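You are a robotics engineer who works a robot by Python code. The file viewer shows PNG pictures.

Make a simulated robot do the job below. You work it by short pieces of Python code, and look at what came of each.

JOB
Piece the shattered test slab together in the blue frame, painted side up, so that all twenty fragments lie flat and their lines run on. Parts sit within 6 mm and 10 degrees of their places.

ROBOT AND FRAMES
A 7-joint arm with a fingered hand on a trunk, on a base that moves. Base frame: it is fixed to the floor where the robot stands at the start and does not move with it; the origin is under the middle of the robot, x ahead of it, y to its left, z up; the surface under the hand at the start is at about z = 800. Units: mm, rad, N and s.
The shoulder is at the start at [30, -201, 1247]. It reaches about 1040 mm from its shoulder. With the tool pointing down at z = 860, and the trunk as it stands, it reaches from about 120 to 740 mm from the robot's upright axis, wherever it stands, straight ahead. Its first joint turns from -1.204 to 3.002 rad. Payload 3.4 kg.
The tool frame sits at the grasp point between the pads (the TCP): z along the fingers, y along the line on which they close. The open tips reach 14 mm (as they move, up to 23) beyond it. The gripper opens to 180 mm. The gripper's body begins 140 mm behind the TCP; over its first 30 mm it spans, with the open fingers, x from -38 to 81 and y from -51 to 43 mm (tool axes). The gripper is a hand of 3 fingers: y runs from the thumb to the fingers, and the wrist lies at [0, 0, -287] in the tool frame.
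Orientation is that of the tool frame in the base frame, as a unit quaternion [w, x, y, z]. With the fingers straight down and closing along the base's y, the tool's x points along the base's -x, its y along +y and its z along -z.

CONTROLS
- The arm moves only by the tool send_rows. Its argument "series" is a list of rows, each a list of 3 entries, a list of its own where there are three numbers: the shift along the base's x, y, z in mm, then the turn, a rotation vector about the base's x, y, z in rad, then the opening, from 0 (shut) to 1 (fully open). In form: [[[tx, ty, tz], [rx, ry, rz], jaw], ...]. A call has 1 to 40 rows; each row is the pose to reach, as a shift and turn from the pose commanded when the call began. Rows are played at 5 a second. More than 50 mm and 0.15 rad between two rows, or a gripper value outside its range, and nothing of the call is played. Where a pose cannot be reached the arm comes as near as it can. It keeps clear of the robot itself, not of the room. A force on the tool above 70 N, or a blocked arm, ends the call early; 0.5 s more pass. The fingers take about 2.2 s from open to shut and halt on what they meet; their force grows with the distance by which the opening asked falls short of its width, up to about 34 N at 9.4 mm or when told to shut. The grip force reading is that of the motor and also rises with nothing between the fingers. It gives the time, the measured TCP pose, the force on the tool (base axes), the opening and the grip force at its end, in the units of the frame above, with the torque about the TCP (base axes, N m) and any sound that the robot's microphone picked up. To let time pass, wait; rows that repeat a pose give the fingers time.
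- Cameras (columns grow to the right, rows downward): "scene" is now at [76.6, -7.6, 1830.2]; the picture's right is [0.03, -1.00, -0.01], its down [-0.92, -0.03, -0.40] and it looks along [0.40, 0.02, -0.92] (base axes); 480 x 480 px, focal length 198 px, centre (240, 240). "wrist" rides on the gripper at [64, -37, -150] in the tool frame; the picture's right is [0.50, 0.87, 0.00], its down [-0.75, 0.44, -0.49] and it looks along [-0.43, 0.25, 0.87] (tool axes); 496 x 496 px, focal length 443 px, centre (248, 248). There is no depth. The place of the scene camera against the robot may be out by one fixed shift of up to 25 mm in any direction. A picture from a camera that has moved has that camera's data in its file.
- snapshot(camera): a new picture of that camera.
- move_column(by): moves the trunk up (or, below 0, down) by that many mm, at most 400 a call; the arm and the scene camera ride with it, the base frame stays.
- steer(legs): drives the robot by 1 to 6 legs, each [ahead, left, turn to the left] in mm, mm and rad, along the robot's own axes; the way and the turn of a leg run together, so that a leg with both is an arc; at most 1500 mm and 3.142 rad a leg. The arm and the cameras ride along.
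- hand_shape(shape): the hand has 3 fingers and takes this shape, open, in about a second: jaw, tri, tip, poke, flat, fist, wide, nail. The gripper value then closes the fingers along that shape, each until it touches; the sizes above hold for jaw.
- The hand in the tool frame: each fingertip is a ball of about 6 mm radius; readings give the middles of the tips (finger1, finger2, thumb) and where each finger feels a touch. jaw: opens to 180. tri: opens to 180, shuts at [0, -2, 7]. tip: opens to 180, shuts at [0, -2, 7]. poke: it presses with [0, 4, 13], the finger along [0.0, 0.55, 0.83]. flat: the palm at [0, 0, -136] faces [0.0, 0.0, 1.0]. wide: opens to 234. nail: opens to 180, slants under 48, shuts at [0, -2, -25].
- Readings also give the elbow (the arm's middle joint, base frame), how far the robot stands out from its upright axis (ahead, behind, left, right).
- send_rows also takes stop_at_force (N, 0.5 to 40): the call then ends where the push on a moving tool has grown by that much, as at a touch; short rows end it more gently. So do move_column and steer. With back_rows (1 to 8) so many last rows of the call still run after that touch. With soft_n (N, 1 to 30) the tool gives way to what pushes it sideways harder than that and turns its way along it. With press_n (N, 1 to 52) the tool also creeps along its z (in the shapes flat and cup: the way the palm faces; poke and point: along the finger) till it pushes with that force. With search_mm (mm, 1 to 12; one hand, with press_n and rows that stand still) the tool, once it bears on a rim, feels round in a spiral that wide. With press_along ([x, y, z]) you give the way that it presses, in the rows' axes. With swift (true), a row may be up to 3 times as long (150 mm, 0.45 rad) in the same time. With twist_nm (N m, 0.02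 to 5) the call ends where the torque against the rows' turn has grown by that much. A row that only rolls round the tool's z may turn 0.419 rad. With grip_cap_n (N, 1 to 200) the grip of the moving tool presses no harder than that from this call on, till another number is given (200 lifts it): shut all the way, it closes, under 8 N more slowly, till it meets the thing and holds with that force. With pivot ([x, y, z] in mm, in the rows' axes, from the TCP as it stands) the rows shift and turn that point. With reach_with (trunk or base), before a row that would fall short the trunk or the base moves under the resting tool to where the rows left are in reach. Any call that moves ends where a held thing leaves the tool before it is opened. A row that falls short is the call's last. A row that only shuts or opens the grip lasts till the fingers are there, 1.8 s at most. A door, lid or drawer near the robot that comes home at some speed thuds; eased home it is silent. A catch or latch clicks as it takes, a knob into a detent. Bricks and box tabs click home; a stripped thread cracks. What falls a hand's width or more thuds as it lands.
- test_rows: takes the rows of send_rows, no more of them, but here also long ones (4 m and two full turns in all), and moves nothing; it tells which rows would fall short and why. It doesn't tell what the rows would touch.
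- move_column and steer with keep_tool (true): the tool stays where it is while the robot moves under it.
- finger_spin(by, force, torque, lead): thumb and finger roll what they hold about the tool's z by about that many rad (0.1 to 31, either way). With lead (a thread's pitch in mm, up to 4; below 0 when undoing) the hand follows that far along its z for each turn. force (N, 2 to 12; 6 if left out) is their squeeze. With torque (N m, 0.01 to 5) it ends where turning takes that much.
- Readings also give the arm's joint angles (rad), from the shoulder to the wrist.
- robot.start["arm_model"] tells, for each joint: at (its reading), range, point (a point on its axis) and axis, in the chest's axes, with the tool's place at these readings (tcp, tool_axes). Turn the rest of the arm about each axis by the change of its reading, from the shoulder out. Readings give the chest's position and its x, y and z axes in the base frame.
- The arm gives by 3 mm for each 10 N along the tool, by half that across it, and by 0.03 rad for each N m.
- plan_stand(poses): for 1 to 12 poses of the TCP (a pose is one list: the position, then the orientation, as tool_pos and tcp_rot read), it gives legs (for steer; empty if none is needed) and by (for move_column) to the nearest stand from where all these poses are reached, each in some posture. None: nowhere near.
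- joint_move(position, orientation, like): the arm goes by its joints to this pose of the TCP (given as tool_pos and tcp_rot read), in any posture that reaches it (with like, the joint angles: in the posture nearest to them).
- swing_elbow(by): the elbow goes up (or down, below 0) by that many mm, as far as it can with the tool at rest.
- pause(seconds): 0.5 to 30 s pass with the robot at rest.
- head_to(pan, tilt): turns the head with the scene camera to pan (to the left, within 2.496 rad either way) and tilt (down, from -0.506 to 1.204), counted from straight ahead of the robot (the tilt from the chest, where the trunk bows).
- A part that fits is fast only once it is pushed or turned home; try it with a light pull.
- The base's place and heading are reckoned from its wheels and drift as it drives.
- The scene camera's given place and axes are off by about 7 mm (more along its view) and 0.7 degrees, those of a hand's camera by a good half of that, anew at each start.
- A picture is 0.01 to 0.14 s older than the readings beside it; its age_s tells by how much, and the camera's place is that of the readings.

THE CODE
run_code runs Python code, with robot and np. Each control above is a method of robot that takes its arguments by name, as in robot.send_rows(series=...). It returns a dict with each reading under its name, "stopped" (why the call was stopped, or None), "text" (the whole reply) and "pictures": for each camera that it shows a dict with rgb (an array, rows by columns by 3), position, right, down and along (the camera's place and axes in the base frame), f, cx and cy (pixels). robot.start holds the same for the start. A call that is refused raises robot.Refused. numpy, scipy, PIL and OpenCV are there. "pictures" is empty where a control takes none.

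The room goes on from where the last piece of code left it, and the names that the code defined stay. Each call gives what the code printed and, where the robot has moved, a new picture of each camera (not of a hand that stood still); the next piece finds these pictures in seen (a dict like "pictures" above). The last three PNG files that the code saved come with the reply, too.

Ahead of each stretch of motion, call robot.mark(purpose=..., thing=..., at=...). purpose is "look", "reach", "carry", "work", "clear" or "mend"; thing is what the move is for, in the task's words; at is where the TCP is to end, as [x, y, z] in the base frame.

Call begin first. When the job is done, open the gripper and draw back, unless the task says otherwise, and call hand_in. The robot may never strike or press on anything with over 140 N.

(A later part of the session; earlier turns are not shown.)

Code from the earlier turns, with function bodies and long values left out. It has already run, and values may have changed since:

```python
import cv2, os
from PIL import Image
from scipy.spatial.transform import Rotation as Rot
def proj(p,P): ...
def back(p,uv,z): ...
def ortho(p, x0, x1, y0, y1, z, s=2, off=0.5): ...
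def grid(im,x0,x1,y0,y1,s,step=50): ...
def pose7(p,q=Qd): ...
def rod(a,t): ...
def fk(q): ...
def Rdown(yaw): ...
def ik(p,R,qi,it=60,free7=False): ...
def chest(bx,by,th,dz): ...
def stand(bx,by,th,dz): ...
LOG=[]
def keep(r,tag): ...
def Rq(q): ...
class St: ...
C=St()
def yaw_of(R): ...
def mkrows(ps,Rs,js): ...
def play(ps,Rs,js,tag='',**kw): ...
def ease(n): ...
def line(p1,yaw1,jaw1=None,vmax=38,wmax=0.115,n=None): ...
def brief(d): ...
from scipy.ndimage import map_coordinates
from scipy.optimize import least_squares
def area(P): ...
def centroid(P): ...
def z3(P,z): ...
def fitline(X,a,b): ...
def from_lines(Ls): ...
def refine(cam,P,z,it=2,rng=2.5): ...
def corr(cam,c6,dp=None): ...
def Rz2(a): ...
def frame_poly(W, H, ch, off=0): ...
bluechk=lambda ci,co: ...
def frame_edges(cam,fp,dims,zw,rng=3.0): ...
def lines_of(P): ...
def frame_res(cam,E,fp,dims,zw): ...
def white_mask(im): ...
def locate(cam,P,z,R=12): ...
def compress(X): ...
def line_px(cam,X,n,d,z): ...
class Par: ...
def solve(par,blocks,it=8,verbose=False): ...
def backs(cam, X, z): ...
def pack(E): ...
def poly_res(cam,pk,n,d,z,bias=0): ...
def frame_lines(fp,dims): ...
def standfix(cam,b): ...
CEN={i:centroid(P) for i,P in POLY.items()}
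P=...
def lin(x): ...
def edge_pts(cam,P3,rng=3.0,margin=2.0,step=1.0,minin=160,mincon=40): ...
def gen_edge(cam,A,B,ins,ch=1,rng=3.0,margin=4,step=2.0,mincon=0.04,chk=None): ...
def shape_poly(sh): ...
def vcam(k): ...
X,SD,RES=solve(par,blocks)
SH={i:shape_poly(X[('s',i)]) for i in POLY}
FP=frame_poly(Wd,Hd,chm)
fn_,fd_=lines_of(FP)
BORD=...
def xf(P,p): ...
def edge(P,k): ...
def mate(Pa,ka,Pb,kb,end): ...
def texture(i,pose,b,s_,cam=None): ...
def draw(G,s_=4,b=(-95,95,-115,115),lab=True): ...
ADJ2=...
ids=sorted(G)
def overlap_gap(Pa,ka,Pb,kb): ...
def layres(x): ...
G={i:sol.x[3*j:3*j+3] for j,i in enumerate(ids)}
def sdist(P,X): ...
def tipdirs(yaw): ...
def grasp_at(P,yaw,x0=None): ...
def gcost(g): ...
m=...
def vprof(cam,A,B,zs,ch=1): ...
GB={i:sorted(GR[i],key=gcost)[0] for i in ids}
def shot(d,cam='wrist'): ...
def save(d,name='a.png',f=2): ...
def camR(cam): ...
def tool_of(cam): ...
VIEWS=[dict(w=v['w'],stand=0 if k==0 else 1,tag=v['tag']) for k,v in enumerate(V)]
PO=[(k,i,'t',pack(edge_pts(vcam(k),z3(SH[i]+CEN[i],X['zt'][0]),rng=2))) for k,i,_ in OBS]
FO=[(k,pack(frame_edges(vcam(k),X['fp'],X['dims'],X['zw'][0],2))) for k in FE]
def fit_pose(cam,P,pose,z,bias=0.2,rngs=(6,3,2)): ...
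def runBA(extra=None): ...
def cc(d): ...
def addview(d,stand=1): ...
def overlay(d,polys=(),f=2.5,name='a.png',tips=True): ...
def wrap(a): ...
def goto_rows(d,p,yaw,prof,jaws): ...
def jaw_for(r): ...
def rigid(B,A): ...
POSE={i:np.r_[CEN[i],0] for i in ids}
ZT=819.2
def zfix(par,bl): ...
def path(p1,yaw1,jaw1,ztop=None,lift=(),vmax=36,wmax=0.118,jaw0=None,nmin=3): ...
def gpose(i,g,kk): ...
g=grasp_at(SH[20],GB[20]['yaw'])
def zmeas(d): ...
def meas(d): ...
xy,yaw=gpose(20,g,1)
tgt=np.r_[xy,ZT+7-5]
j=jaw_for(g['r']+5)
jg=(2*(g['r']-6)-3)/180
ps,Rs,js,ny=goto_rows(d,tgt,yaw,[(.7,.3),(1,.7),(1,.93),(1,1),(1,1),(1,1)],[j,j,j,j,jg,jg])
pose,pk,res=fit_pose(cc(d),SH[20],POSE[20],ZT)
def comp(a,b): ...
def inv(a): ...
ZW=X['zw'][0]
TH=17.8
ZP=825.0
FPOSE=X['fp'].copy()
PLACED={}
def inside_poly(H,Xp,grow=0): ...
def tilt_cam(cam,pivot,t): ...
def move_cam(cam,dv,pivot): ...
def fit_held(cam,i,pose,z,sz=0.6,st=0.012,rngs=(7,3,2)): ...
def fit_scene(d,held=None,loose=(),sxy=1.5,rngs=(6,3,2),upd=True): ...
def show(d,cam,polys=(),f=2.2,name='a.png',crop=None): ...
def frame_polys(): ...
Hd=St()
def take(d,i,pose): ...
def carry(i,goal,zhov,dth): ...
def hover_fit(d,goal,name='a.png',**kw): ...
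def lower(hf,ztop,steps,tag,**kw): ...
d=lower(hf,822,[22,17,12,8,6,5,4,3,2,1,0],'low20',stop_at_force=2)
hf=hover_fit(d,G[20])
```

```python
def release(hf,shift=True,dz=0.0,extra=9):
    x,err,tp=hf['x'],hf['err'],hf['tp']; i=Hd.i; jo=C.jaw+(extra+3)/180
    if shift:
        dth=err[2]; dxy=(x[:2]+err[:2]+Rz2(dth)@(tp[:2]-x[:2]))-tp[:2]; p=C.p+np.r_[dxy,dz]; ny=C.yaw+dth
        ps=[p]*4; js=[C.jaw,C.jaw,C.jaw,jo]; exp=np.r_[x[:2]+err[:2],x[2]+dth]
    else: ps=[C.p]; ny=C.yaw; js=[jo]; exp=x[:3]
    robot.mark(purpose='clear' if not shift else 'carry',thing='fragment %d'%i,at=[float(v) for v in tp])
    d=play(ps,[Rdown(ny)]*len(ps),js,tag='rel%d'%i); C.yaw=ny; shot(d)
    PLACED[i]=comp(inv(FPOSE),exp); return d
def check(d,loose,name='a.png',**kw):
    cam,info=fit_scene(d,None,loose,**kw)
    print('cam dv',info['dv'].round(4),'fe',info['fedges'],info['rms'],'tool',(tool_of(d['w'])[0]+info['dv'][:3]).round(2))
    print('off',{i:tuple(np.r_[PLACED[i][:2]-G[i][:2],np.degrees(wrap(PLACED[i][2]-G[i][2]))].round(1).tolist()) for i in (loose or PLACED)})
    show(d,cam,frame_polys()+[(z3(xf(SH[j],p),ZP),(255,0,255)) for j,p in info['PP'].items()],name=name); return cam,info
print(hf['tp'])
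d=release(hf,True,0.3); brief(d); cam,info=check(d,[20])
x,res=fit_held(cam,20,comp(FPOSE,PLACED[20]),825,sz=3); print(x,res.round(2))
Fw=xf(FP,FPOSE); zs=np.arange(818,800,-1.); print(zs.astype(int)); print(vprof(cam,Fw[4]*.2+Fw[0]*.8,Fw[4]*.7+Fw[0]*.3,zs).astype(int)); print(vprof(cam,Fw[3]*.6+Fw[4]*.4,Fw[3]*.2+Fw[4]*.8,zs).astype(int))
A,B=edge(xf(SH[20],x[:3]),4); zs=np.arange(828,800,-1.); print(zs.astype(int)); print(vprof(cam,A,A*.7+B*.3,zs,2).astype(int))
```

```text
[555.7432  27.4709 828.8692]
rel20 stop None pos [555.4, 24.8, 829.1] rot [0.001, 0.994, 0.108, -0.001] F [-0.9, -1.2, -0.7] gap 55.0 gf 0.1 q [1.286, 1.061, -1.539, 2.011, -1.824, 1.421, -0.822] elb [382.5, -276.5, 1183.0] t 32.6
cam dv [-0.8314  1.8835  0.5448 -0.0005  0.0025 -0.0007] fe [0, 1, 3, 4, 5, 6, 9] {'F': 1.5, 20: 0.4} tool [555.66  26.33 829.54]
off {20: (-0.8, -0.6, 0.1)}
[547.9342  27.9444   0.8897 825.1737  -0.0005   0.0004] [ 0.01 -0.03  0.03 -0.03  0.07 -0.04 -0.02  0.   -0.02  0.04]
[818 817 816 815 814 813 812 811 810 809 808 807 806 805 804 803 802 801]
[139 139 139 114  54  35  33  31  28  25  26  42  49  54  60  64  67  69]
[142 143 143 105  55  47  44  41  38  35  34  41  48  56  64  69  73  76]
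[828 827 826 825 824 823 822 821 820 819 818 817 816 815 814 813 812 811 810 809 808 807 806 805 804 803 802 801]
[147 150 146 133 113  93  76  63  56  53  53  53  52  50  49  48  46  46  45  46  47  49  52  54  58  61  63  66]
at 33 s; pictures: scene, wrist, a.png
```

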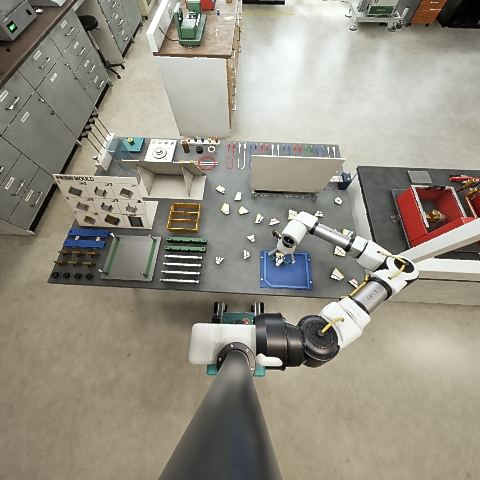

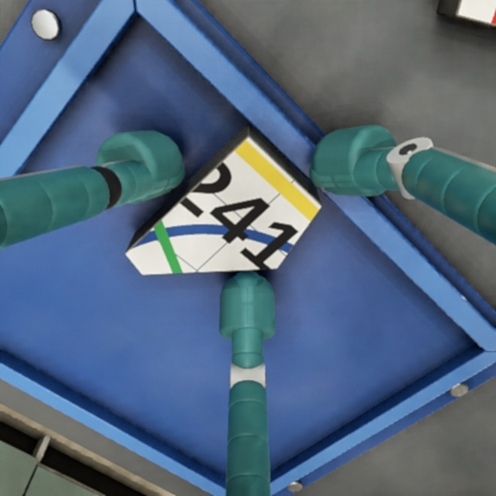

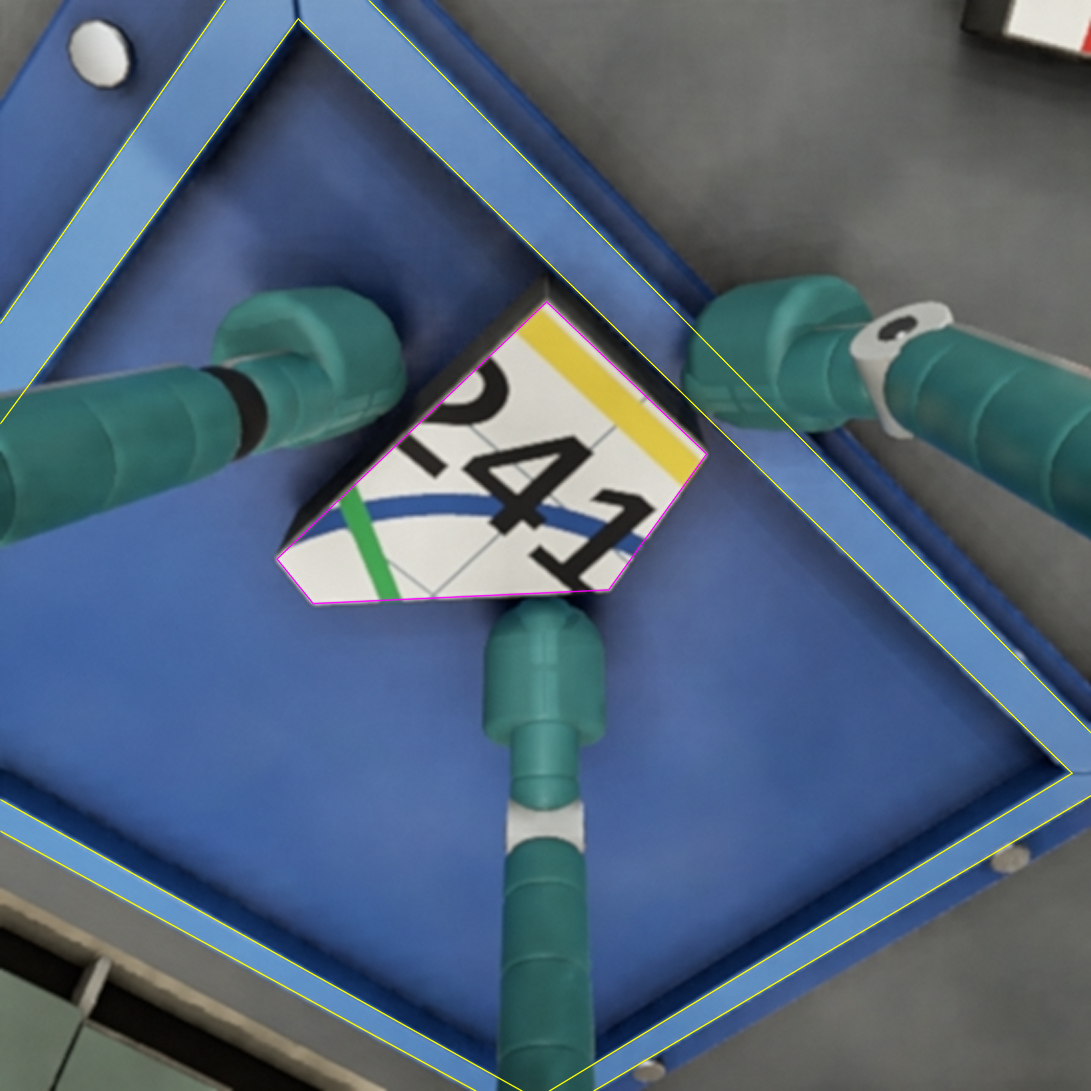

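```python
import inspect
drel=d
SV=[.45,.45,.45,.0012,.0012,.0012]
def runBA(extra=None,show_=True):
    par=Par(); par.add('c',X['c'],[3,3,3,.005,.005,.005],0); par.add('zt',X['zt'],.02,ZT); par.add('zw',X['zw'],10); par.add('fp',X['fp']); par.add('dims',X['dims'])
    par.add('bias',X['bias'],.15,0.15); par.add('biasf',X['biasf'],.15,0.1); par.add('zp',X['zp'],3,825)
    for st in sorted({v['stand'] for v in VIEWS}): par.add('b%d'%st,X.get('b%d'%st,np.zeros(3)),1e-4 if st==1 else [8,8,.02],0)
    for k in range(len(VIEWS)): par.add(('v',k),X.get(('v',k),np.zeros(6)),SV,0)
    for i in ids:
        sh=X[('s',i)]; m=len(sh)//2; par.add(('s',i),sh,np.r_[[.05]*m,[3]*m])
    bl=[]
    for k,i,st,pk in PO:
        key=('p',i,st)
        if key not in par.ix: par.add(key,X.get(key,np.r_[CEN[i],0]),[.001,.001,1e-5] if st=='t' else [10,10,.2],np.r_[CEN[i],0] if st=='t' else None)
        def fn(c,v,b,sh,p,z,bias,k=k,pk=pk):
            m=len(sh)//2; n=np.c_[np.cos(sh[:m]+p[2]),np.sin(sh[:m]+p[2])]
            return poly_res(standfix(corr(VIEWS[k]['w'],c,v),b),pk,n,sh[m:]+n@p[:2],z[0],bias[0])
        bl.append((['c',('v',k),'b%d'%VIEWS[k]['stand'],('s',i),key,'zt' if st[0]=='t' else 'zp','bias'],fn))
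    for k,pk in FO:
        def fn(c,v,b,fp,dm,zw,bias,k=k,pk=pk): return poly_res(standfix(corr(VIEWS[k]['w'],c,v),b),pk,*frame_lines(fp,dm),zw[0],bias[0])*0.6
        bl.append((['c',('v',k),'b%d'%VIEWS[k]['stand'],'fp','dims','zw','biasf'],fn))
    Xn,SDn,RES=solve(par,bl); X.update(Xn); SD.update(SDn)
    for i in ids: SH[i]=shape_poly(X[('s',i)])
    global ZW,ZP,FPOSE,FP,fn_,fd_
    ZW=X['zw'][0]; ZP=X['zp'][0]; FP=frame_poly(*X['dims'][:3]); fn_,fd_=lines_of(FP)
    if STAND==1: FPOSE=X['fp'].copy()
    if show_:
        for k in ['c','zw','zp','fp','dims','bias','biasf']: print(k,X[k],'+-',SD[k])
    return RES
STAND=1
byt={x['tag']:x for x in LOG if 'w' in x}
dd=byt['pre20b']; k=addview(dd); p,pk,_=fit_pose(cc(dd),SH[20],POSE[20],ZT); PO.append((k,20,'t2',pk)); X[('p',20,'t2')]=p
p,pk,_=fit_pose(cc(dd),SH[19],POSE[19],ZT); PO.append((k,19,'t',pk))
sv=dict(PLACED); PLACED.clear()
for t in ('hov20','low20'):
    dd=byt[t]; tp,Rt=tool_of(dd['w']); cam,info=fit_scene(dd,(20,comp(np.r_[tp[:2],yaw_of(Rt)],Hd.rel),tp[2]-Hd.h)); FO.append((addview(dd),info['pkf']))
PLACED.update(sv)
def add_frame_view(d,cam,info,pcs):
    k=addview(d,STAND); FO.append((k,info['pkf']))
    for i in pcs:
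        st='p%d'%k; PO.append((k,i,st,pack(edge_pts(cam,z3(xf(SH[i],info['PP'][i]),ZP),rng=2)))); X[('p',i,st)]=info['PP'][i]
cam,info=fit_scene(drel); add_frame_view(drel,cam,info,[20])
RES=runBA(); print([round(float(np.sqrt(np.mean(r**2))),1) for r in RES]); 
for k in range(len(VIEWS)): print(VIEWS[k]['tag'],X[('v',k)])
def relayout():
    x0=np.r_[np.concatenate([G[i] for i in ids]),2,2]; sol=least_squares(layres,x0,loss='soft_l1',f_scale=.15)
    for j,i in enumerate(ids): G[i]=sol.x[3*j:3*j+3]
    print('gap, margin',sol.x[60:],'rms',round(np.std(sol.fun),3))
relayout(); check(drel,[20],name=None)
ORDER=[5,7,17,11,13,4,8,12,14,18,16,6,9,19,15]
for x in LOG[-6:]: print(x['tag'],round(yaw_of(Rq(x['tcp_rot']))%(2*np.pi)+x['joint angles'][6],2))
# yaw + q7 at each place, from the model
c,A=chest(151.6,243.7,-.006,0); qn=np.array(d['joint angles'])
K7={}
for i in ids:
    q,e,pts=ik(A.T@(np.r_[CEN[i],830]-c),A.T@Rdown(C.yaw),qn,free7=True); K7[i]=q[6]+C.yaw; 
print({i:round(v,2) for i,v in K7.items()})
```

```text
c [ 1.6016  0.1248  2.5574 -0.0035 -0.0053  0.0055] +- [0.2866 0.3188 0.267  0.0007 0.0009 0.001 ]
zw [815.0991] +- [0.2308]
zp [825.0948] +- [0.2566]
fp [493.9837  -4.8013  -0.0339] +- [0.2452 0.241  0.0011]
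dims [210.8981 171.3061  24.5144   9.0397] +- [0.2636 0.2038 0.2171 0.0516]
bias [0.2744] +- [0.0396]
biasf [0.2466] +- [0.0484]
[0.2, 0.0, 0.0, 0.0, 0.0, 0.0, 0.0, 0.0, 0.6, 0.5, 0.2, 0.4, 0.2, 0.3, 0.1, 0.0, 0.0, 0.3, 0.3, 0.0, 0.1, 0.2, 0.1, 0.1, 0.2, 0.0, 0.2, 0.4, 0.1, 0.3, 0.3, 0.2, 0.3, 0.6, 0.6, 0.7, 1.4, 2.0, 1.7]
start [ 0.0009  0.0087 -0.1968  0.001   0.0001  0.    ]
drive1p [-0.1889 -0.0644 -0.6215 -0.0001  0.0003  0.0009]
look2 [ 0.2414  0.4387 -0.5335  0.0005  0.0001 -0.    ]
look3 [ 0.1672 -0.3463 -0.057  -0.0005 -0.0002 -0.0011]
pre20 [-0.2465 -0.3868 -0.1319 -0.0008  0.0006  0.0001]
pre20b [ 0.1031  0.0796 -0.2544  0.0003 -0.0005  0.0001]
hov20 [0.1975 0.2758 0.653  0.0001 0.0003 0.0006]
low20 [-0.3527 -0.5745  0.8396 -0.0003  0.001   0.0002]
rel20 [-0.3794  0.8249  0.2476  0.0017  0.0005 -0.0012]
gap, margin [1.8516 1.8868] rms 0.189
cam dv [-0.519   1.1576  0.1459  0.0014  0.0008 -0.0013] fe [0, 1, 3, 4, 5, 6, 9] {'F': 1.3, 20: 0.1} tool [555.97  25.6  829.14]
off {20: (-0.9, -0.2, -0.0)}
touch 3.13
pre20b 3.3
grip20b 3.28
hov20 2.54
low20 2.53
rel20 2.54
{1: np.float64(1.92), 2: np.float64(1.77), 3: np.float64(1.92), 4: np.float64(2.1), 5: np.float64(2.2), 6: np.float64(2.13), 7: np.float64(1.81), 8: np.float64(1.8), 9: np.float64(1.4), 10: np.float64(1.01), 11: np.float64(1.5), 12: np.float64(1.25), 13: np.float64(1.56), 14: np.float64(1.69), 15: np.float64(1.43), 16: np.float64(2.29), 17: np.float64(2.57), 18: np.float64(2.85), 19: np.float64(3.06), 20: np.float64(3.16)}
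at 33 s; pictures: none, as the robot has not moved
```

```python
def best_grasp(i):
    y0=GB[i]['yaw']; gs=[grasp_at(SH[i],y0+a) for a in np.radians([-3,-1.5,0,1.5,3])]; return sorted(gs,key=gcost)[0]
def plan_yaws(order,y0,p0,K=K7,KF=lambda p:2.5+(p[1]-20)*0.0045):
    st={(): (0,y0,p0)}
    cur=[(0,y0,np.array(p0[:2]),[])]
    for i in order:
        nxt=[]; g=GB[i]; gw=comp(FPOSE,G[i]); d0=wrap(gw[2]-POSE[i][2])
        for kk in range(-4,9):
            xy,y=gpose(i,g,kk)
            if abs(K[i]-y)>2.45: continue
            for dth in (d0,d0-np.sign(d0)*2*np.pi):
                if abs(dth)>4.3 or abs(KF(gw)-(y+dth))>2.4: continue
                opts=[(c+max(np.linalg.norm(xy-p)/36,abs(y-yy)/.118)+abs(y-yy)+max(np.linalg.norm(xy-gw[:2])/32,abs(dth)/.118),l) for c,yy,p,l in cur]
                c,l=min(opts,key=lambda t:t[0]); nxt.append((c,y+dth,gw[:2],l+[(i,kk,round(y,2),round(dth,2))]))
        cur=nxt
    return min(cur,key=lambda t:t[0])
c_,_,_,PL=plan_yaws(ORDER,C.yaw,C.p); print(c_,PL); PLAN={p[0]:p for p in PL}
HG=3.0
def approach(i,zh=858,ztop=880):
    g=GB[i]; xy,yaw=gpose(i,g,PLAN[i][1]); tgt=np.r_[xy,zh]
    L=path(tgt,yaw,jaw_for(g['r']+9),ztop=ztop,lift=(7,20))
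    tr=robot.test_rows(series=mkrows(*L))['text']
    if 'every row is in reach' not in tr: print(tr); return None
    robot.mark(purpose='reach',thing='fragment %d'%i,at=[float(x) for x in np.r_[xy,ZT+HG]])
    d=play(*L,tag='pre%d'%i); C.yaw=yaw; shot(d); return d
def see_piece(d,i,ba=True):
    P2,sc=locate(cc(d),xf(SH[i],POSE[i]),ZT); p0=POSE[i]+np.r_[(P2-xf(SH[i],POSE[i])).mean(0),0]
    pose,pk,res=fit_pose(cc(d),SH[i],p0,ZT,0.25,rngs=(5,3,2)); print('seen',i,round(sc,2),(pose-POSE[i]).round(3),res.round(1))
    if ba:
        k=addview(d,STAND); st='t' if STAND==1 else 't%d'%k; PO.append((k,i,st,pk))
        if st!='t': X[('p',i,st)]=pose
        runBA(show_=False); relayout(); pose,pk,res=fit_pose(cc(d),SH[i],pose,ZT,0.25,rngs=(2,)); print('v',X[('v',k)],res.round(1))
        d['dz']=X[('v',k)][2]
    POSE[i]=pose; return pose
def grip(d,i,cap=6,sq=3.5):
    g=best_grasp(i); GB[i]=g; xy,yaw=gpose(i,g,PLAN[i][1]); tgt=np.r_[xy,ZT+HG-0.5*d.get('dz',0)]
    j=jaw_for(g['r']+4.5); jg=(2*(g['r']-6)-sq)/180
    ps,Rs,js,ny=goto_rows(d,tgt,yaw,[(.8,.3),(1,.7),(1,.93),(1,1),(1,1),(1,1)],[j,j,j,j,jg,jg])
    d=play(ps,Rs,js,tag='grip%d'%i,grip_cap_n=cap); C.yaw=ny; shot(d)
    x,res=fit_held(cc(d),i,POSE[i],ZT,sz=1.0,st=0.004)
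    print('grip: gap',d['finger_gap'],'want',round(2*(g['r']-6),1),'gf',d['grip_force'],'touch',d.get('touch'),'F',d.get('mean force'))
    tp,Rt=tool_of(d['w']); print('  moved',(x[:3]-POSE[i]).round(3),'tilt',x[4:].round(3),'h vis',round(tp[2]-x[3],2),'h read',round(zmeas(d)-ZT,2),'res',res.round(1))
    tpm,ym=meas(d); Hd.i=i; Hd.rel=comp(inv(np.r_[tp[:2],ym]),x[:3]); Hd.h=0.5*(tp[2]-x[3]+zmeas(d)-ZT)
    show(d,cc(d),[(z3(xf(SH[i],x[:3]),x[3]),(255,0,255))],name='b.png',f=1.5)
    t=d.get('touch'); d['ok']=bool(d['grip_force']>2.5 and t is not None and len([a for a in t if a is not None])==3 and abs(d['finger_gap']-2*(g['r']-6))<4)
    return d
d=approach(5); brief(d); see_piece(d,5); d=grip(d,5); print(d['ok'])
```

```text
398.08131178993335 [(5, 1, np.float64(3.19), np.float64(-1.37)), (7, 0, np.float64(0.42), np.float64(3.18)), (17, 0, np.float64(1.99), np.float64(1.17)), (11, 0, np.float64(0.47), np.float64(2.75)), (13, 1, np.float64(2.57), np.float64(0.24)), (4, 1, np.float64(2.88), np.float64(1.11)), (8, 1, np.float64(2.41), np.float64(-2.18)), (12, -1, np.float64(-0.42), np.float64(3.46)), (14, 1, np.float64(2.51), np.float64(-0.69)), (18, 0, np.float64(1.1), np.float64(-0.87)), (16, 0, np.float64(0.84), np.float64(0.54)), (6, 0, np.float64(0.84), np.float64(1.76)), (9, 1, np.float64(2.46), np.float64(1.22)), (19, 1, np.float64(3.4), np.float64(-2.65)), (15, 0, np.float64(1.94), np.float64(0.01))]
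pre5 stop None pos [796.0, 129.4, 859.4] rot [-0.001, 1.0, 0.026, -0.001] F [-0.6, 0.7, -0.4] gap 56.0 gf 0.1 q [1.405, 0.473, -1.475, 1.115, -1.735, 1.497, -0.988] elb [529.8, -104.7, 1182.2] t 35.2
seen 5 0.81 [ 0.947 -0.324 -0.   ] [-0.1  0.   0.   0.  -0.1  0.   0.1 -0.1]
gap, margin [1.8495 1.8749] rms 0.217
v [-0.3033  0.2149  0.0942  0.0004  0.0005 -0.0001] [-0.1 -0.   0.   0.  -0.  -0.   0.  -0. ]
grip: gap 36.0 want 36.7 gf 5.8 touch [[16.9, 9.1, 6.8], [-17.4, 7.6, 6.9], [0.0, -18.5, 7.4]] F [0.09, 0.31, -0.22]
  moved [-0.641 -3.059  0.001] tilt [-0.002 -0.001] h vis 3.07 h read 3.01 res [-0.1  0.   0.   0.1 -0.  -0.   0.  -0. ]
True
at 38 s; pictures: scene, wrist, b.png
```

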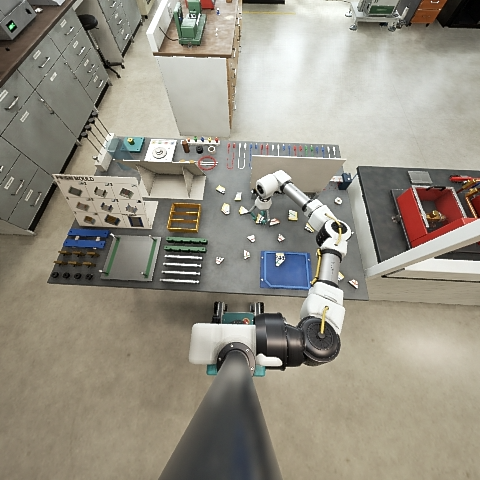

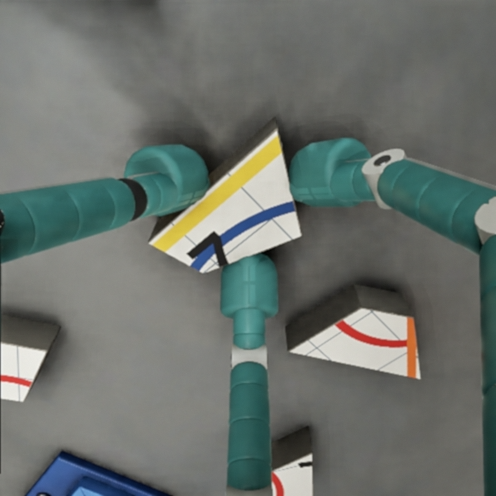

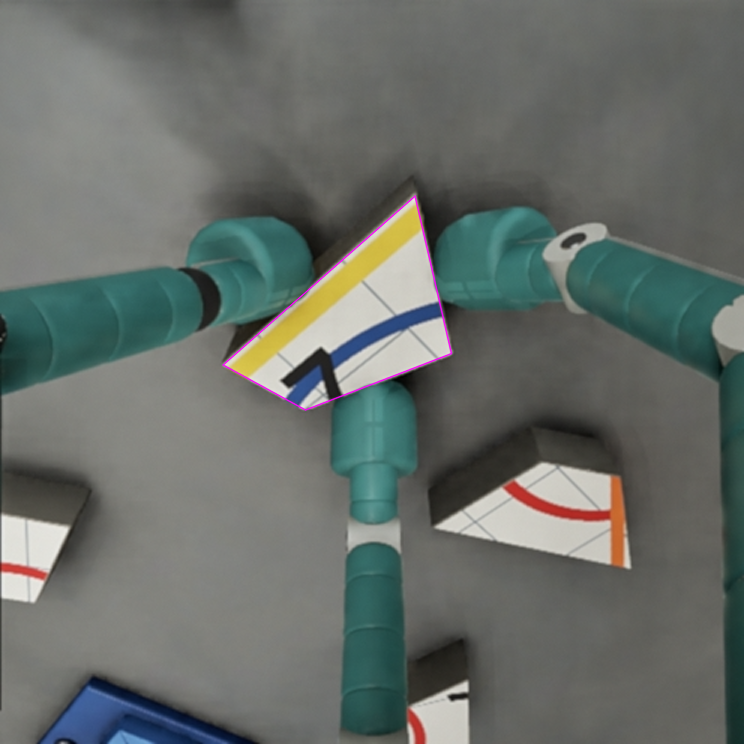

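```python
from scipy.optimize import minimize
print(meas(d),d['tool_pos'],d['fingertips'],gpose(5,GB[5],1),Hd.rel,C.p)
def gaps(i,pose,others=None):
    out=[]; P=xf(SH[i],pose)
    for a,ka,b,kb in ADJ2:
        if i not in(a,b): continue
        j,k,kj=(b,ka,kb) if a==i else (a,kb,ka)
        gp,L=overlap_gap(P,k,xf(SH[j],PLACED.get(j,G[j])),kj); out.append((j,gp))
    for k,w in BORD.get(i,[]): out.append(('w%d'%w,np.array([fd_[w]-v@fn_[w] for v in edge(P,k)])))
    return out
def goal_for(i,res_=0.6):
    def f(p):
        p=G[i]+p*[1,1,.03]
        return np.log(sum(np.exp(-(gp-(0 if (j in PLACED or isinstance(j,str)) else res_))/0.6).sum() for j,gp in gaps(i,p)))+0.01*((p-G[i])[:2]**2).sum()
    p=G[i]+minimize(f,np.zeros(3)).x*[1,1,.03]; return p
def gapstr(i,p): return ' '.join('%s%s:%.1f/%.1f'%(j,'*' if j in PLACED else '',*gp) for j,gp in gaps(i,p))
goal=goal_for(5); print((goal-G[5]).round(3),gapstr(5,goal))
d=carry(5,goal,ZP+TH+4,PLAN[5][3]); brief(d); hf=hover_fit(d,goal); print(C.p,hf['tp'])
```

```text
(array([795.5301, 125.0245, 822.2078]), np.float64(3.2194039384223547)) [796.1, 124.0, 822.3] [[20.0, 11.9, 6.9], [-19.4, 12.5, 7.0], [-0.9, -22.7, 6.6]] (array([796.6957, 127.5495]), np.float64(3.2199189406200572)) [ 5.1168 -1.5337 -3.2188] [794.9977 123.8726 820.8309]
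[ 0.561  0.434 -0.002] 3:2.5/2.4 20*:1.7/1.6 16:2.4/2.2 6:2.5/2.4 w0:1.4/1.2
hov5 stop None pos [560.9, -30.2, 851.2] rot [-0.002, 0.8, -0.599, -0.001] F [0.9, -0.9, -1.2] gap 35.4 gf 6.3 q [1.227, 1.19, -1.417, 1.998, -1.782, 1.45, 0.52] elb [337.2, -302.1, 1193.6] t 41.5
cam dv [-0.6491  1.6423  1.1625 -0.      0.0036  0.0016] sd [0.06 0.11 0.14] fe [0, 1, 2, 3, 4, 5, 6, 7, 9] {'F': 0.6, 20: 0.2}
held [562.056 -22.237  -1.363 850.065   0.014  -0.059] slip [-0.28  -0.901 -0.003] h 0.56 3.04 res [ 0.3  2.5 -0.6  0.   0.4 -0.1 -0.1  0. ]
to go [-1.214 -2.624 -0.005]
[560.7858 -30.2031 849.9266] [561.0953 -27.5666 850.6238]
at 42 s; pictures: scene, wrist, a.png
```

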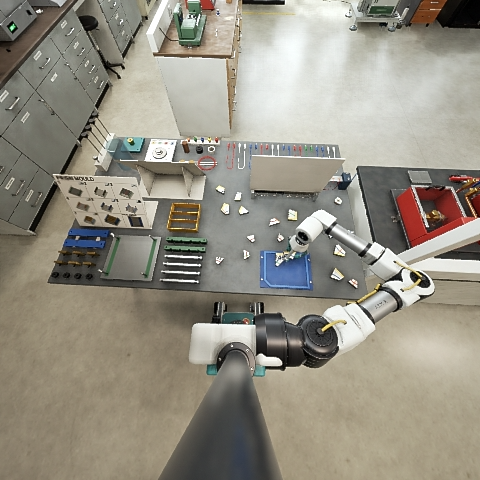

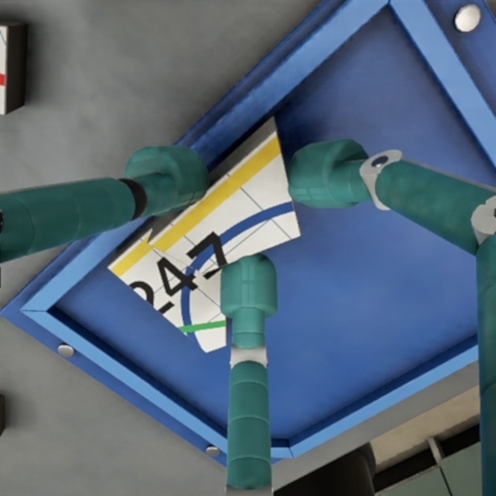

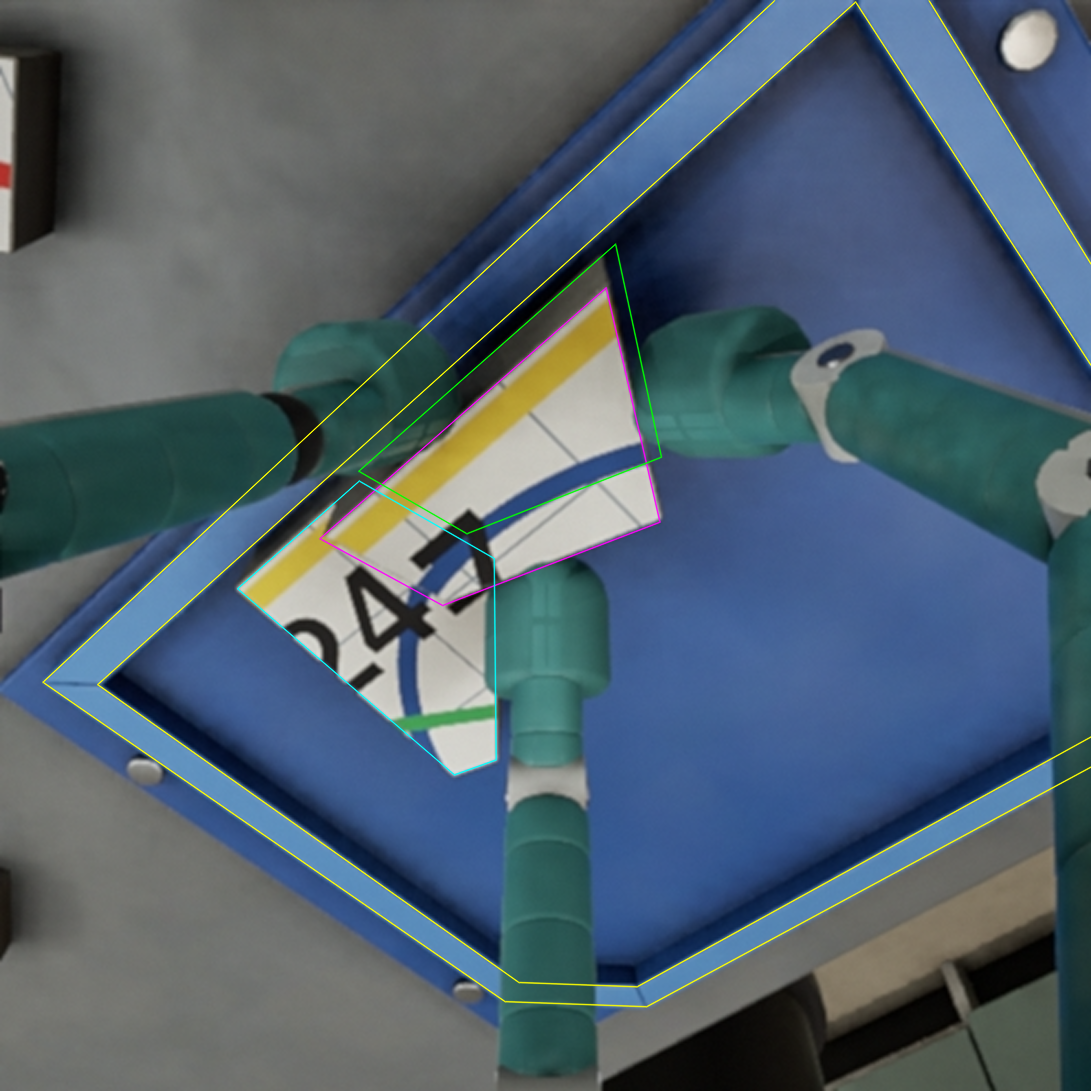

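```python
def teal(im):
    im=im.astype(int); return ((im[...,1]-im[...,0]>18)&(np.abs(im[...,1]-im[...,2])<22)&(im[...,2]-im[...,0]>12))
def set_ref(d,i,x):
    cam=cc(d); Pw=xf(SH[i],x[:3]); H=cv2.convexHull(proj(cam,np.r_[z3(Pw,x[3]),z3(Pw,x[3]-8)]).astype('f4'))
    m=np.zeros((496,496),'u1'); cv2.fillPoly(m,[((H-.5)*16).astype('i4')],1,8,4); m=cv2.erode(m,np.ones((7,7),'u1'))
    m[cv2.dilate(teal(d['w']['rgb']).astype('u1'),np.ones((9,9),'u1'))>0]=0
    I=cv2.GaussianBlur(d['w']['rgb'].astype('f4'),(0,0),1.0); r_,c_=np.nonzero(m); W=back(cam,np.c_[c_+.5,r_+.5],x[3])
    Hd.pts=(W[:,:2]-x[:2])@Rz2(x[2]); Hd.I=I[r_,c_]; Rc=camR(cam)
    Hd.Rcp=Rc.T@rod([0,0,1],x[2]); Hd.tcp=Rc.T@(np.r_[x[:2],x[3]]-cam['position'])
def track(d,cam):
    I=cv2.GaussianBlur(d['w']['rgb'].astype('f4'),(0,0),1.0); Pp=z3(Hd.pts,0); I2=cv2.GaussianBlur(I,(0,0),2.0)
    def T(u): return Hd.Rcp@Rot.from_rotvec(u[3:6]).as_matrix(),Hd.tcp+Hd.Rcp@u[:3]
    def samp(u,I):
        R,t=T(u); Q=Pp@R.T+t; uv=248+443*Q[:,:2]/Q[:,2:]-.5
        return np.stack([map_coordinates(I[...,c],[uv[:,1],uv[:,0]],order=1,mode='nearest') for c in range(3)],-1)
    xy=Hd.pts/30; B=np.c_[np.ones(len(xy)),xy]
    def f(u,I):
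        S=samp(u,I); out=[]
        for c in range(3):
            A=np.c_[B*Hd.I[:,c:c+1],np.ones(len(B))]; out.append(S[:,c]-A@np.linalg.lstsq(A,S[:,c],rcond=None)[0])
        return np.r_[np.concatenate(out)/25,u/[2,2,.3,.015,.015,.05]]
    u=np.zeros(6)
    for im in (I2,I): sol=least_squares(f,u,args=(im,),x_scale=[1,1,1,.03,.03,.03],diff_step=None,jac=lambda u,im:np.array([(f(u+e,im)-f(u-e,im))/(2*e.max()) for e in np.diag([.05,.05,.05,.002,.002,.002])]).T,max_nfev=15); u=sol.x
    R,t=T(u); Rc=camR(cam); Rw=Rc@R; tw=cam['position']+Rc@t
    return np.r_[tw[:2],np.arctan2(Rw[1,0]-Rw[0,1],Rw[0,0]+Rw[1,1]),tw[2],Rw[0,2],Rw[1,2]],u,np.std(sol.fun[:-6])*25
def hover_fit(d,goal=None,name='a.png',**kw):
    i=Hd.i; x,u,rms=track(d,cc(d))
    cam,info=fit_scene(d,(i,x[:3],x[3]),**kw); dv=info['dv']; tp2=tool_of(d['w'])[0]+dv[:3]
    x,u,rms=track(d,cam); goal=goal_for(i) if goal is None else goal
    xm=x[:3].copy(); xm[:2]-=x[4:6]*TH*0.6; gw=comp(FPOSE,goal); err=np.r_[gw[:2]-xm[:2],wrap(gw[2]-x[2])]
    print(d['tag'],'dv',dv.round(3),'fe',info['fedges'],'rms',max(info['rms'].values()),'tool-cmd',(tp2-C.p).round(2))
    print('  held z %.2f tilt'%x[3],x[4:].round(3),'slip',u.round(3),'rms %.1f'%rms,'TO GO',err.round(3))
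    now=comp(inv(FPOSE),xm); print('  gaps now',gapstr(i,now))
    show(d,cam,frame_polys()+[(z3(xf(SH[i],x[:3]),x[3]),(255,0,255))]+[(z3(xf(SH[j],p),ZP),(0,255,255)) for j,p in info['PP'].items()],name=name,f=1.8)
    return dict(x=np.r_[xm,x[3:]],err=err,tp=tp2,cam=cam,info=info,goal=goal,now=now)
dg=[x for x in LOG if x['tag']=='grip5'][0]; x,_=fit_held(cc(dg),5,POSE[5]+[-.6,-3,0],ZT,sz=1,st=.004); set_ref(dg,5,x)
hf=hover_fit(d,name=None)
d=lower(hf,ZP+0.8,[19,13,7,2.5,0,0],'low5'); brief(d); print(d.get('mean force')); hf=hover_fit(d)
```

```text
hov5 dv [-0.631  1.684  1.219 -0.     0.004  0.002] fe [0, 1, 2, 3, 4, 5, 6, 7, 9] rms 0.6 tool-cmd [0.33 2.68 0.75]
  held z 847.43 tilt [-0.01  -0.008] slip [-0.278  0.199 -0.168  0.014  0.006 -0.002] rms 6.6 TO GO [-0.529 -2.984 -0.005]
  gaps now 3:5.4/5.5 20*:-1.1/-1.0 16:1.7/1.8 6:5.3/5.3 w0:0.8/1.0
low5 stop None pos [559.9, -33.3, 831.6] rot [-0.002, 0.798, -0.603, -0.002] F [-1.3, -0.9, 4.8] gap 36.0 gf 5.8 q [1.196, 1.189, -1.428, 1.979, -1.806, 1.412, 0.517] elb [339.5, -301.9, 1182.2] t 43.0
None
low5 dv [ 1.536  1.073 -0.492 -0.002  0.004 -0.   ] fe [0, 1, 2, 3, 4, 5, 6, 7, 9] rms 0.7 tool-cmd [0.63 2.58 3.8 ]
  held z 830.29 tilt [-0.123 -0.006] slip [-1.069 -0.521  1.175  0.124 -0.022  0.026] rms 7.7 TO GO [-0.69  -0.492 -0.023]
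  gaps now 3:3.2/4.0 20*:1.0/1.5 16:2.3/3.2 6:3.1/3.1 w0:-0.1/1.3
at 43 s; pictures: scene, wrist, a.png
```

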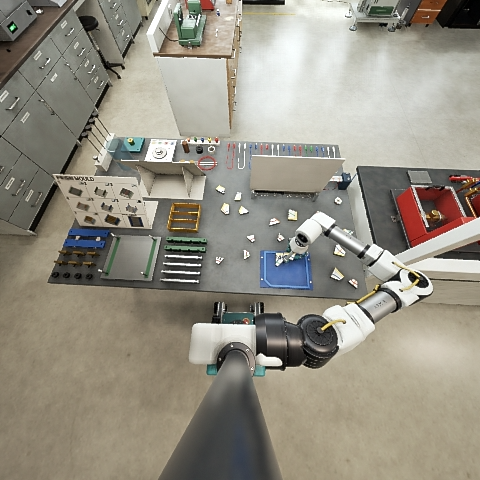

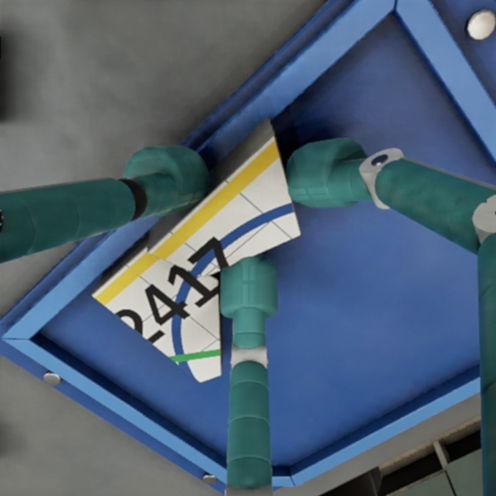

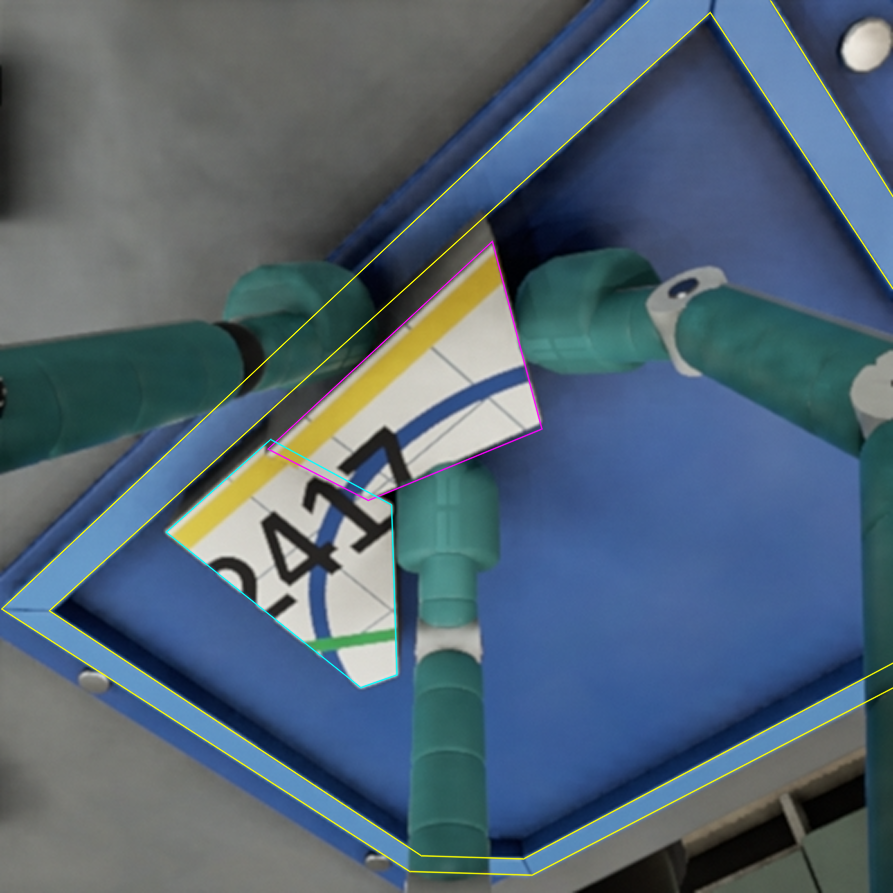

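```python
def held3(d,cam):
    x,u,rms=track(d,cam); R=Hd.Rcp@Rot.from_rotvec(u[3:6]).as_matrix(); t=Hd.tcp+Hd.Rcp@u[:3]; Rc=camR(cam)
    top=(z3(SH[Hd.i],0)@R.T+t)@Rc.T+cam['position']; bot=(z3(SH[Hd.i],-18)@R.T+t)@Rc.T+cam['position']; return top,bot
ims=[]
for dd in ([x for x in LOG if x['tag']=='hov5'][0],d):
    x,_,_=track(dd,cc(dd)); cam,info=fit_scene(dd,(5,x[:3],x[3]),upd=False); top,bot=held3(dd,cam)
    loc=(bot[:,:2]-FPOSE[:2])@Rz2(FPOSE[2]); print(dd['tag'],'bottom z',bot[:,2].round(2),'to wall',(fd_[0]-loc[:,0]).round(2))
    a=show(dd,cam,[],f=6,name=None)[100*6:290*6,130*6:320*6]; b=show(dd,cam,frame_polys()+[(top,(255,0,255)),(bot,(0,255,0))],f=6,name=None)[100*6:290*6,130*6:320*6]
    ims.append(cv2.resize(np.hstack([(255*(a/255.)**0.6).astype('u1'),b]),None,fx=.7,fy=.7,interpolation=cv2.INTER_AREA))
Image.fromarray(np.vstack(ims)).save('a.png'); print(d['text'])
```

```text
hov5 bottom z [829.86 829.59 829.15 829.36] to wall [ 0.92 25.17 38.04  0.75]
low5 bottom z [814.76 811.72 809.82 814.28] to wall [ 0.58 24.53 36.52 -0.85]
clock: 43.0
tool_pos: [559.9, -33.3, 831.6]
tcp_rot: [-0.002, 0.798, -0.603, -0.002]
force: [-1.3, -0.9, 4.8]
moment: [-0.04, -0.07, 0.0]
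finger_gap: 36.0
grip_force: 5.8
shape: jaw
fingertips: [[19.9, 11.6, 6.0], [-20.0, 11.2, 7.6], [-0.9, -22.7, 6.6]]
touch: [[16.6, 8.0, 6.4], [-16.6, 8.2, 6.7], [-0.6, -18.2, 6.9]]
joint angles: [1.196, 1.189, -1.428, 1.979, -1.806, 1.412, 0.517]
elbow: [339.5, -301.9, 1182.2]
joints allow a turn about the tool's z of: [2.443, -3.491]
trunk travel left (down, up): [-355.0, 187.0]
robot x, y, heading: [151.6, 243.7, -0.006]
stands out: [510.0, 270.0, 256.0, 627.0]
chest position: [160.4, 239.9, 1249.0]
chest axes: [[0.9994, -0.0045, -0.0349], [0.0047, 1.0, 0.005], [0.0349, -0.0051, 0.9994]]
head pan, tilt: [0.03, 1.159]
at 43 s; pictures: a.png
```

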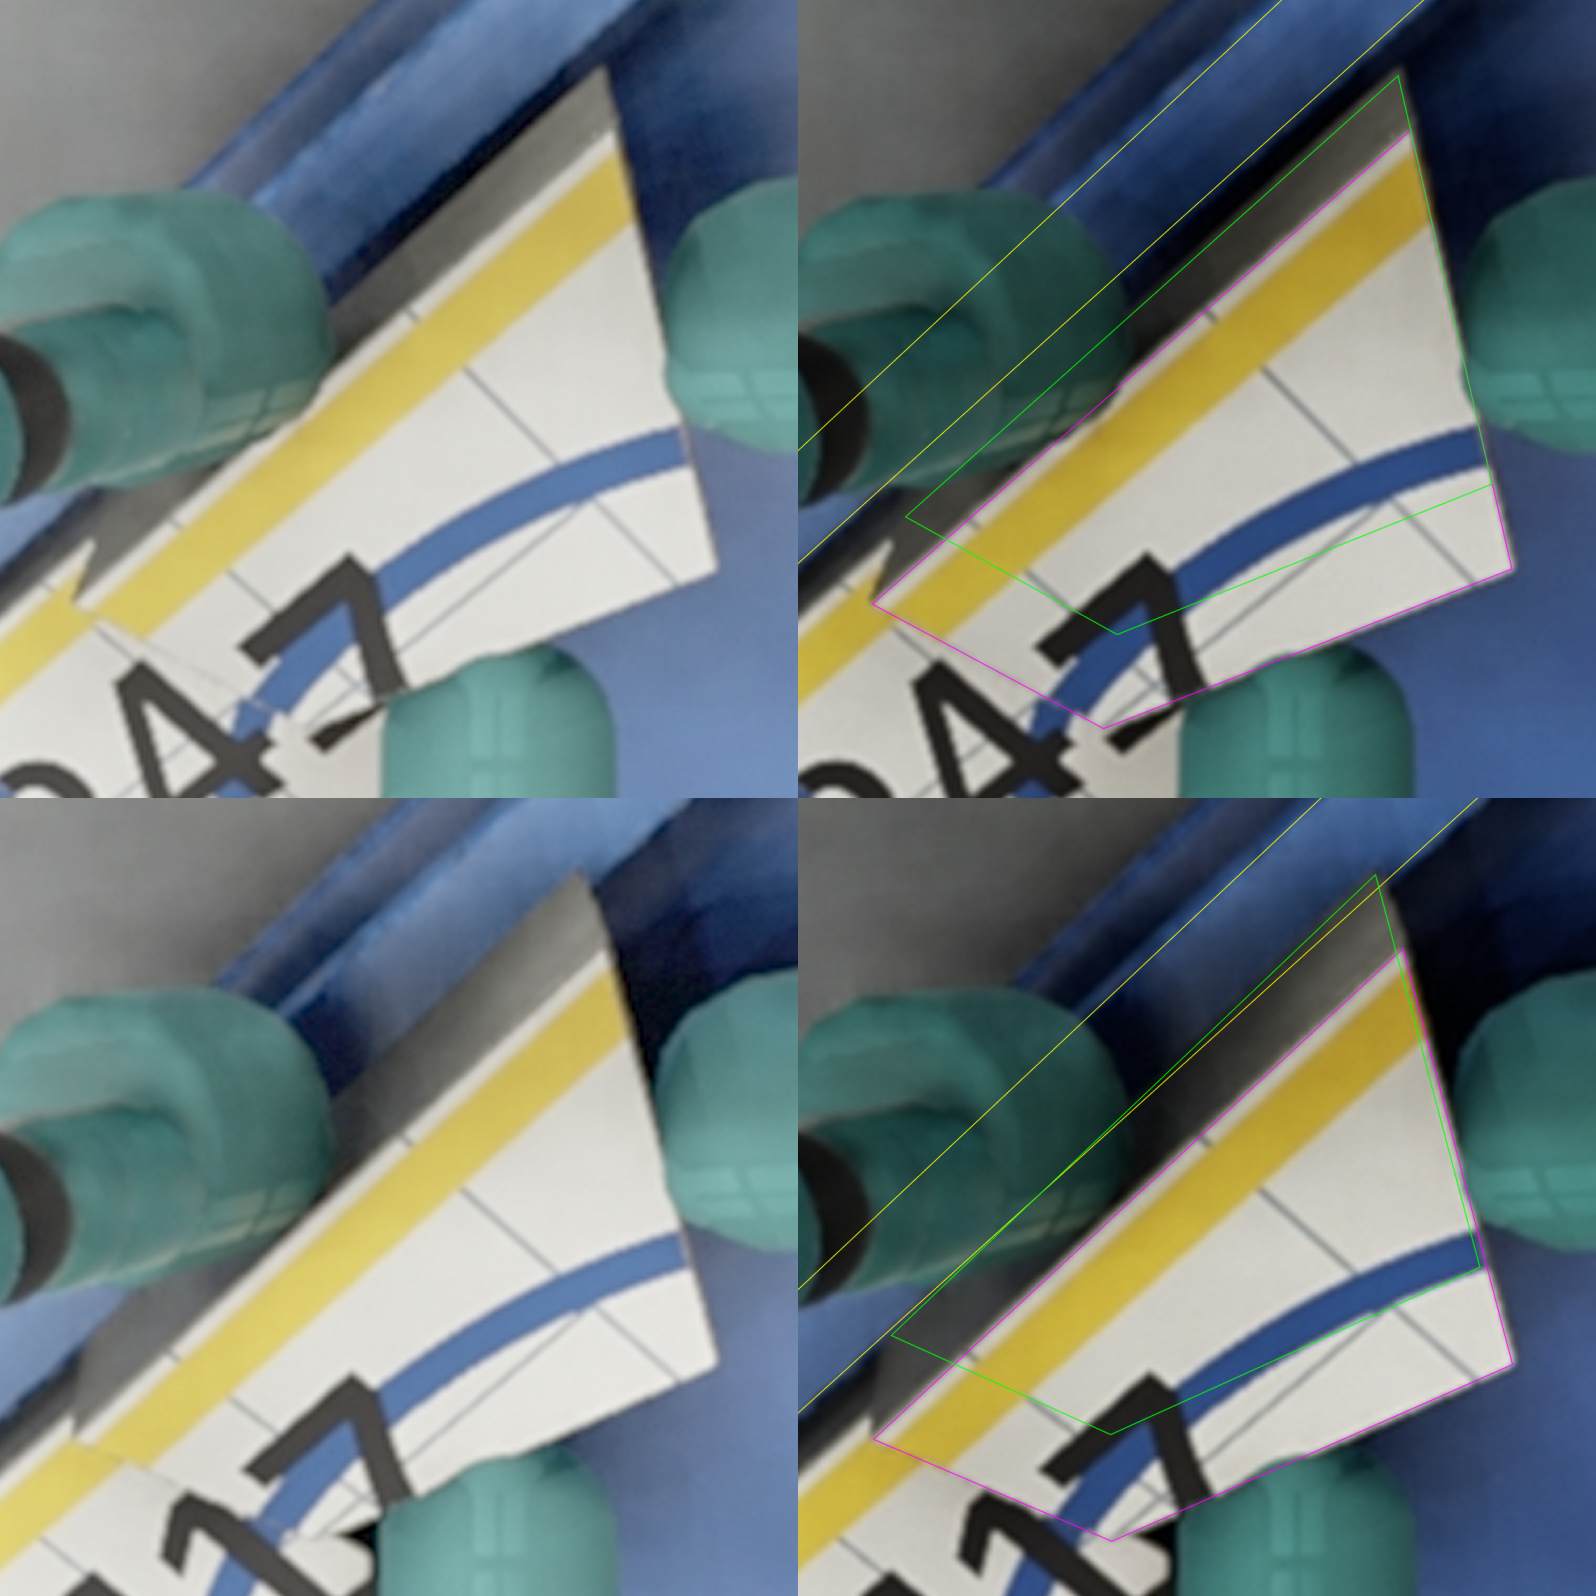

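```python
import matplotlib; matplotlib.use('Agg'); import matplotlib.pyplot as plt
byt={x['tag']:x for x in LOG if 'w' in x}
def nprof(cam,A,B,z,offs,rngt=(.15,.85)):
    t=(B-A)/np.linalg.norm(B-A); n=np.array([t[1],-t[0]]); base=A+(B-A)*np.linspace(*rngt,25)[:,None]; out=[]
    for o in offs:
        uv=proj(cam,z3(base+n*o,z))-.5; out.append([np.median(map_coordinates(cam['rgb'][...,c].astype(float),[uv[:,1],uv[:,0]],order=3 if False else 1)) for c in range(3)])
    dd_=cam['position']-np.r_[(A+B)/2,z]; return np.array(out),(dd_[:2]@n)/dd_[2]
fig,ax=plt.subplots(4,4,figsize=(17,13)); ax=ax.ravel(); offs=np.arange(-4,4,.1); m=0
for tag,i,p0 in (('pre20',20,np.r_[CEN[20],0]),('pre20b',20,X[('p',20,'t2')]),('pre5',5,POSE[5]),('grip5',6,POSE[6]),('pre20',19,POSE[19])):
    cam=cc(byt[tag]); p,_,_=fit_pose(cam,SH[i],p0,ZT,.25); P=xf(SH[i],p)
    for k in range(len(P)):
        A,B=edge(P,k); pr,tn=nprof(cam,A,B,ZT-18,offs,(.3,.85))
        if tn>0.08 and m<12 and np.linalg.norm(A-B)>25: ax[m].plot(offs,pr[:,0]); ax[m].set_title('%s p%d e%d bottom tan %.2f'%(tag,i,k,tn)); ax[m].grid(); ax[m].set_ylim(0,130); m+=1
cam,info=fit_scene(drel,upd=False); P=xf(SH[20],info['PP'][20]); m=12
for k in (0,1,2,4):
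    pr,tn=nprof(cam,*edge(P,k),ZP,offs,(.05,.4) if k in(1,2) else (.2,.8) if k==0 else (.75,.95)); ax[m].plot(offs,pr[:,0],'r',offs,pr[:,1],'g',offs,pr[:,2],'b'); ax[m].set_title('top e%d tan %.2f'%(k,tn)); ax[m].grid(); m+=1
plt.tight_layout(); plt.savefig('a.png',dpi=80); plt.close()
Image.fromarray(np.hstack([cv2.resize((255*(byt[t]['w']['rgb'][80:240,150:320]/255.)**0.7).astype('u1'),None,fx=4.6,fy=4.6,interpolation=cv2.INTER_CUBIC) for t in('pre20b','pre5')])).save('b.png')
```

```text
Traceback (most recent call last):
  File "code30", line 2, in <module>
    import matplotlib; matplotlib.use('Agg'); import matplotlib.pyplot as plt
    ^^^^^^^^^^^^^^^^^
ModuleNotFoundError: No module named 'matplotlib'
at 43 s; pictures: none, as the robot has not moved
```

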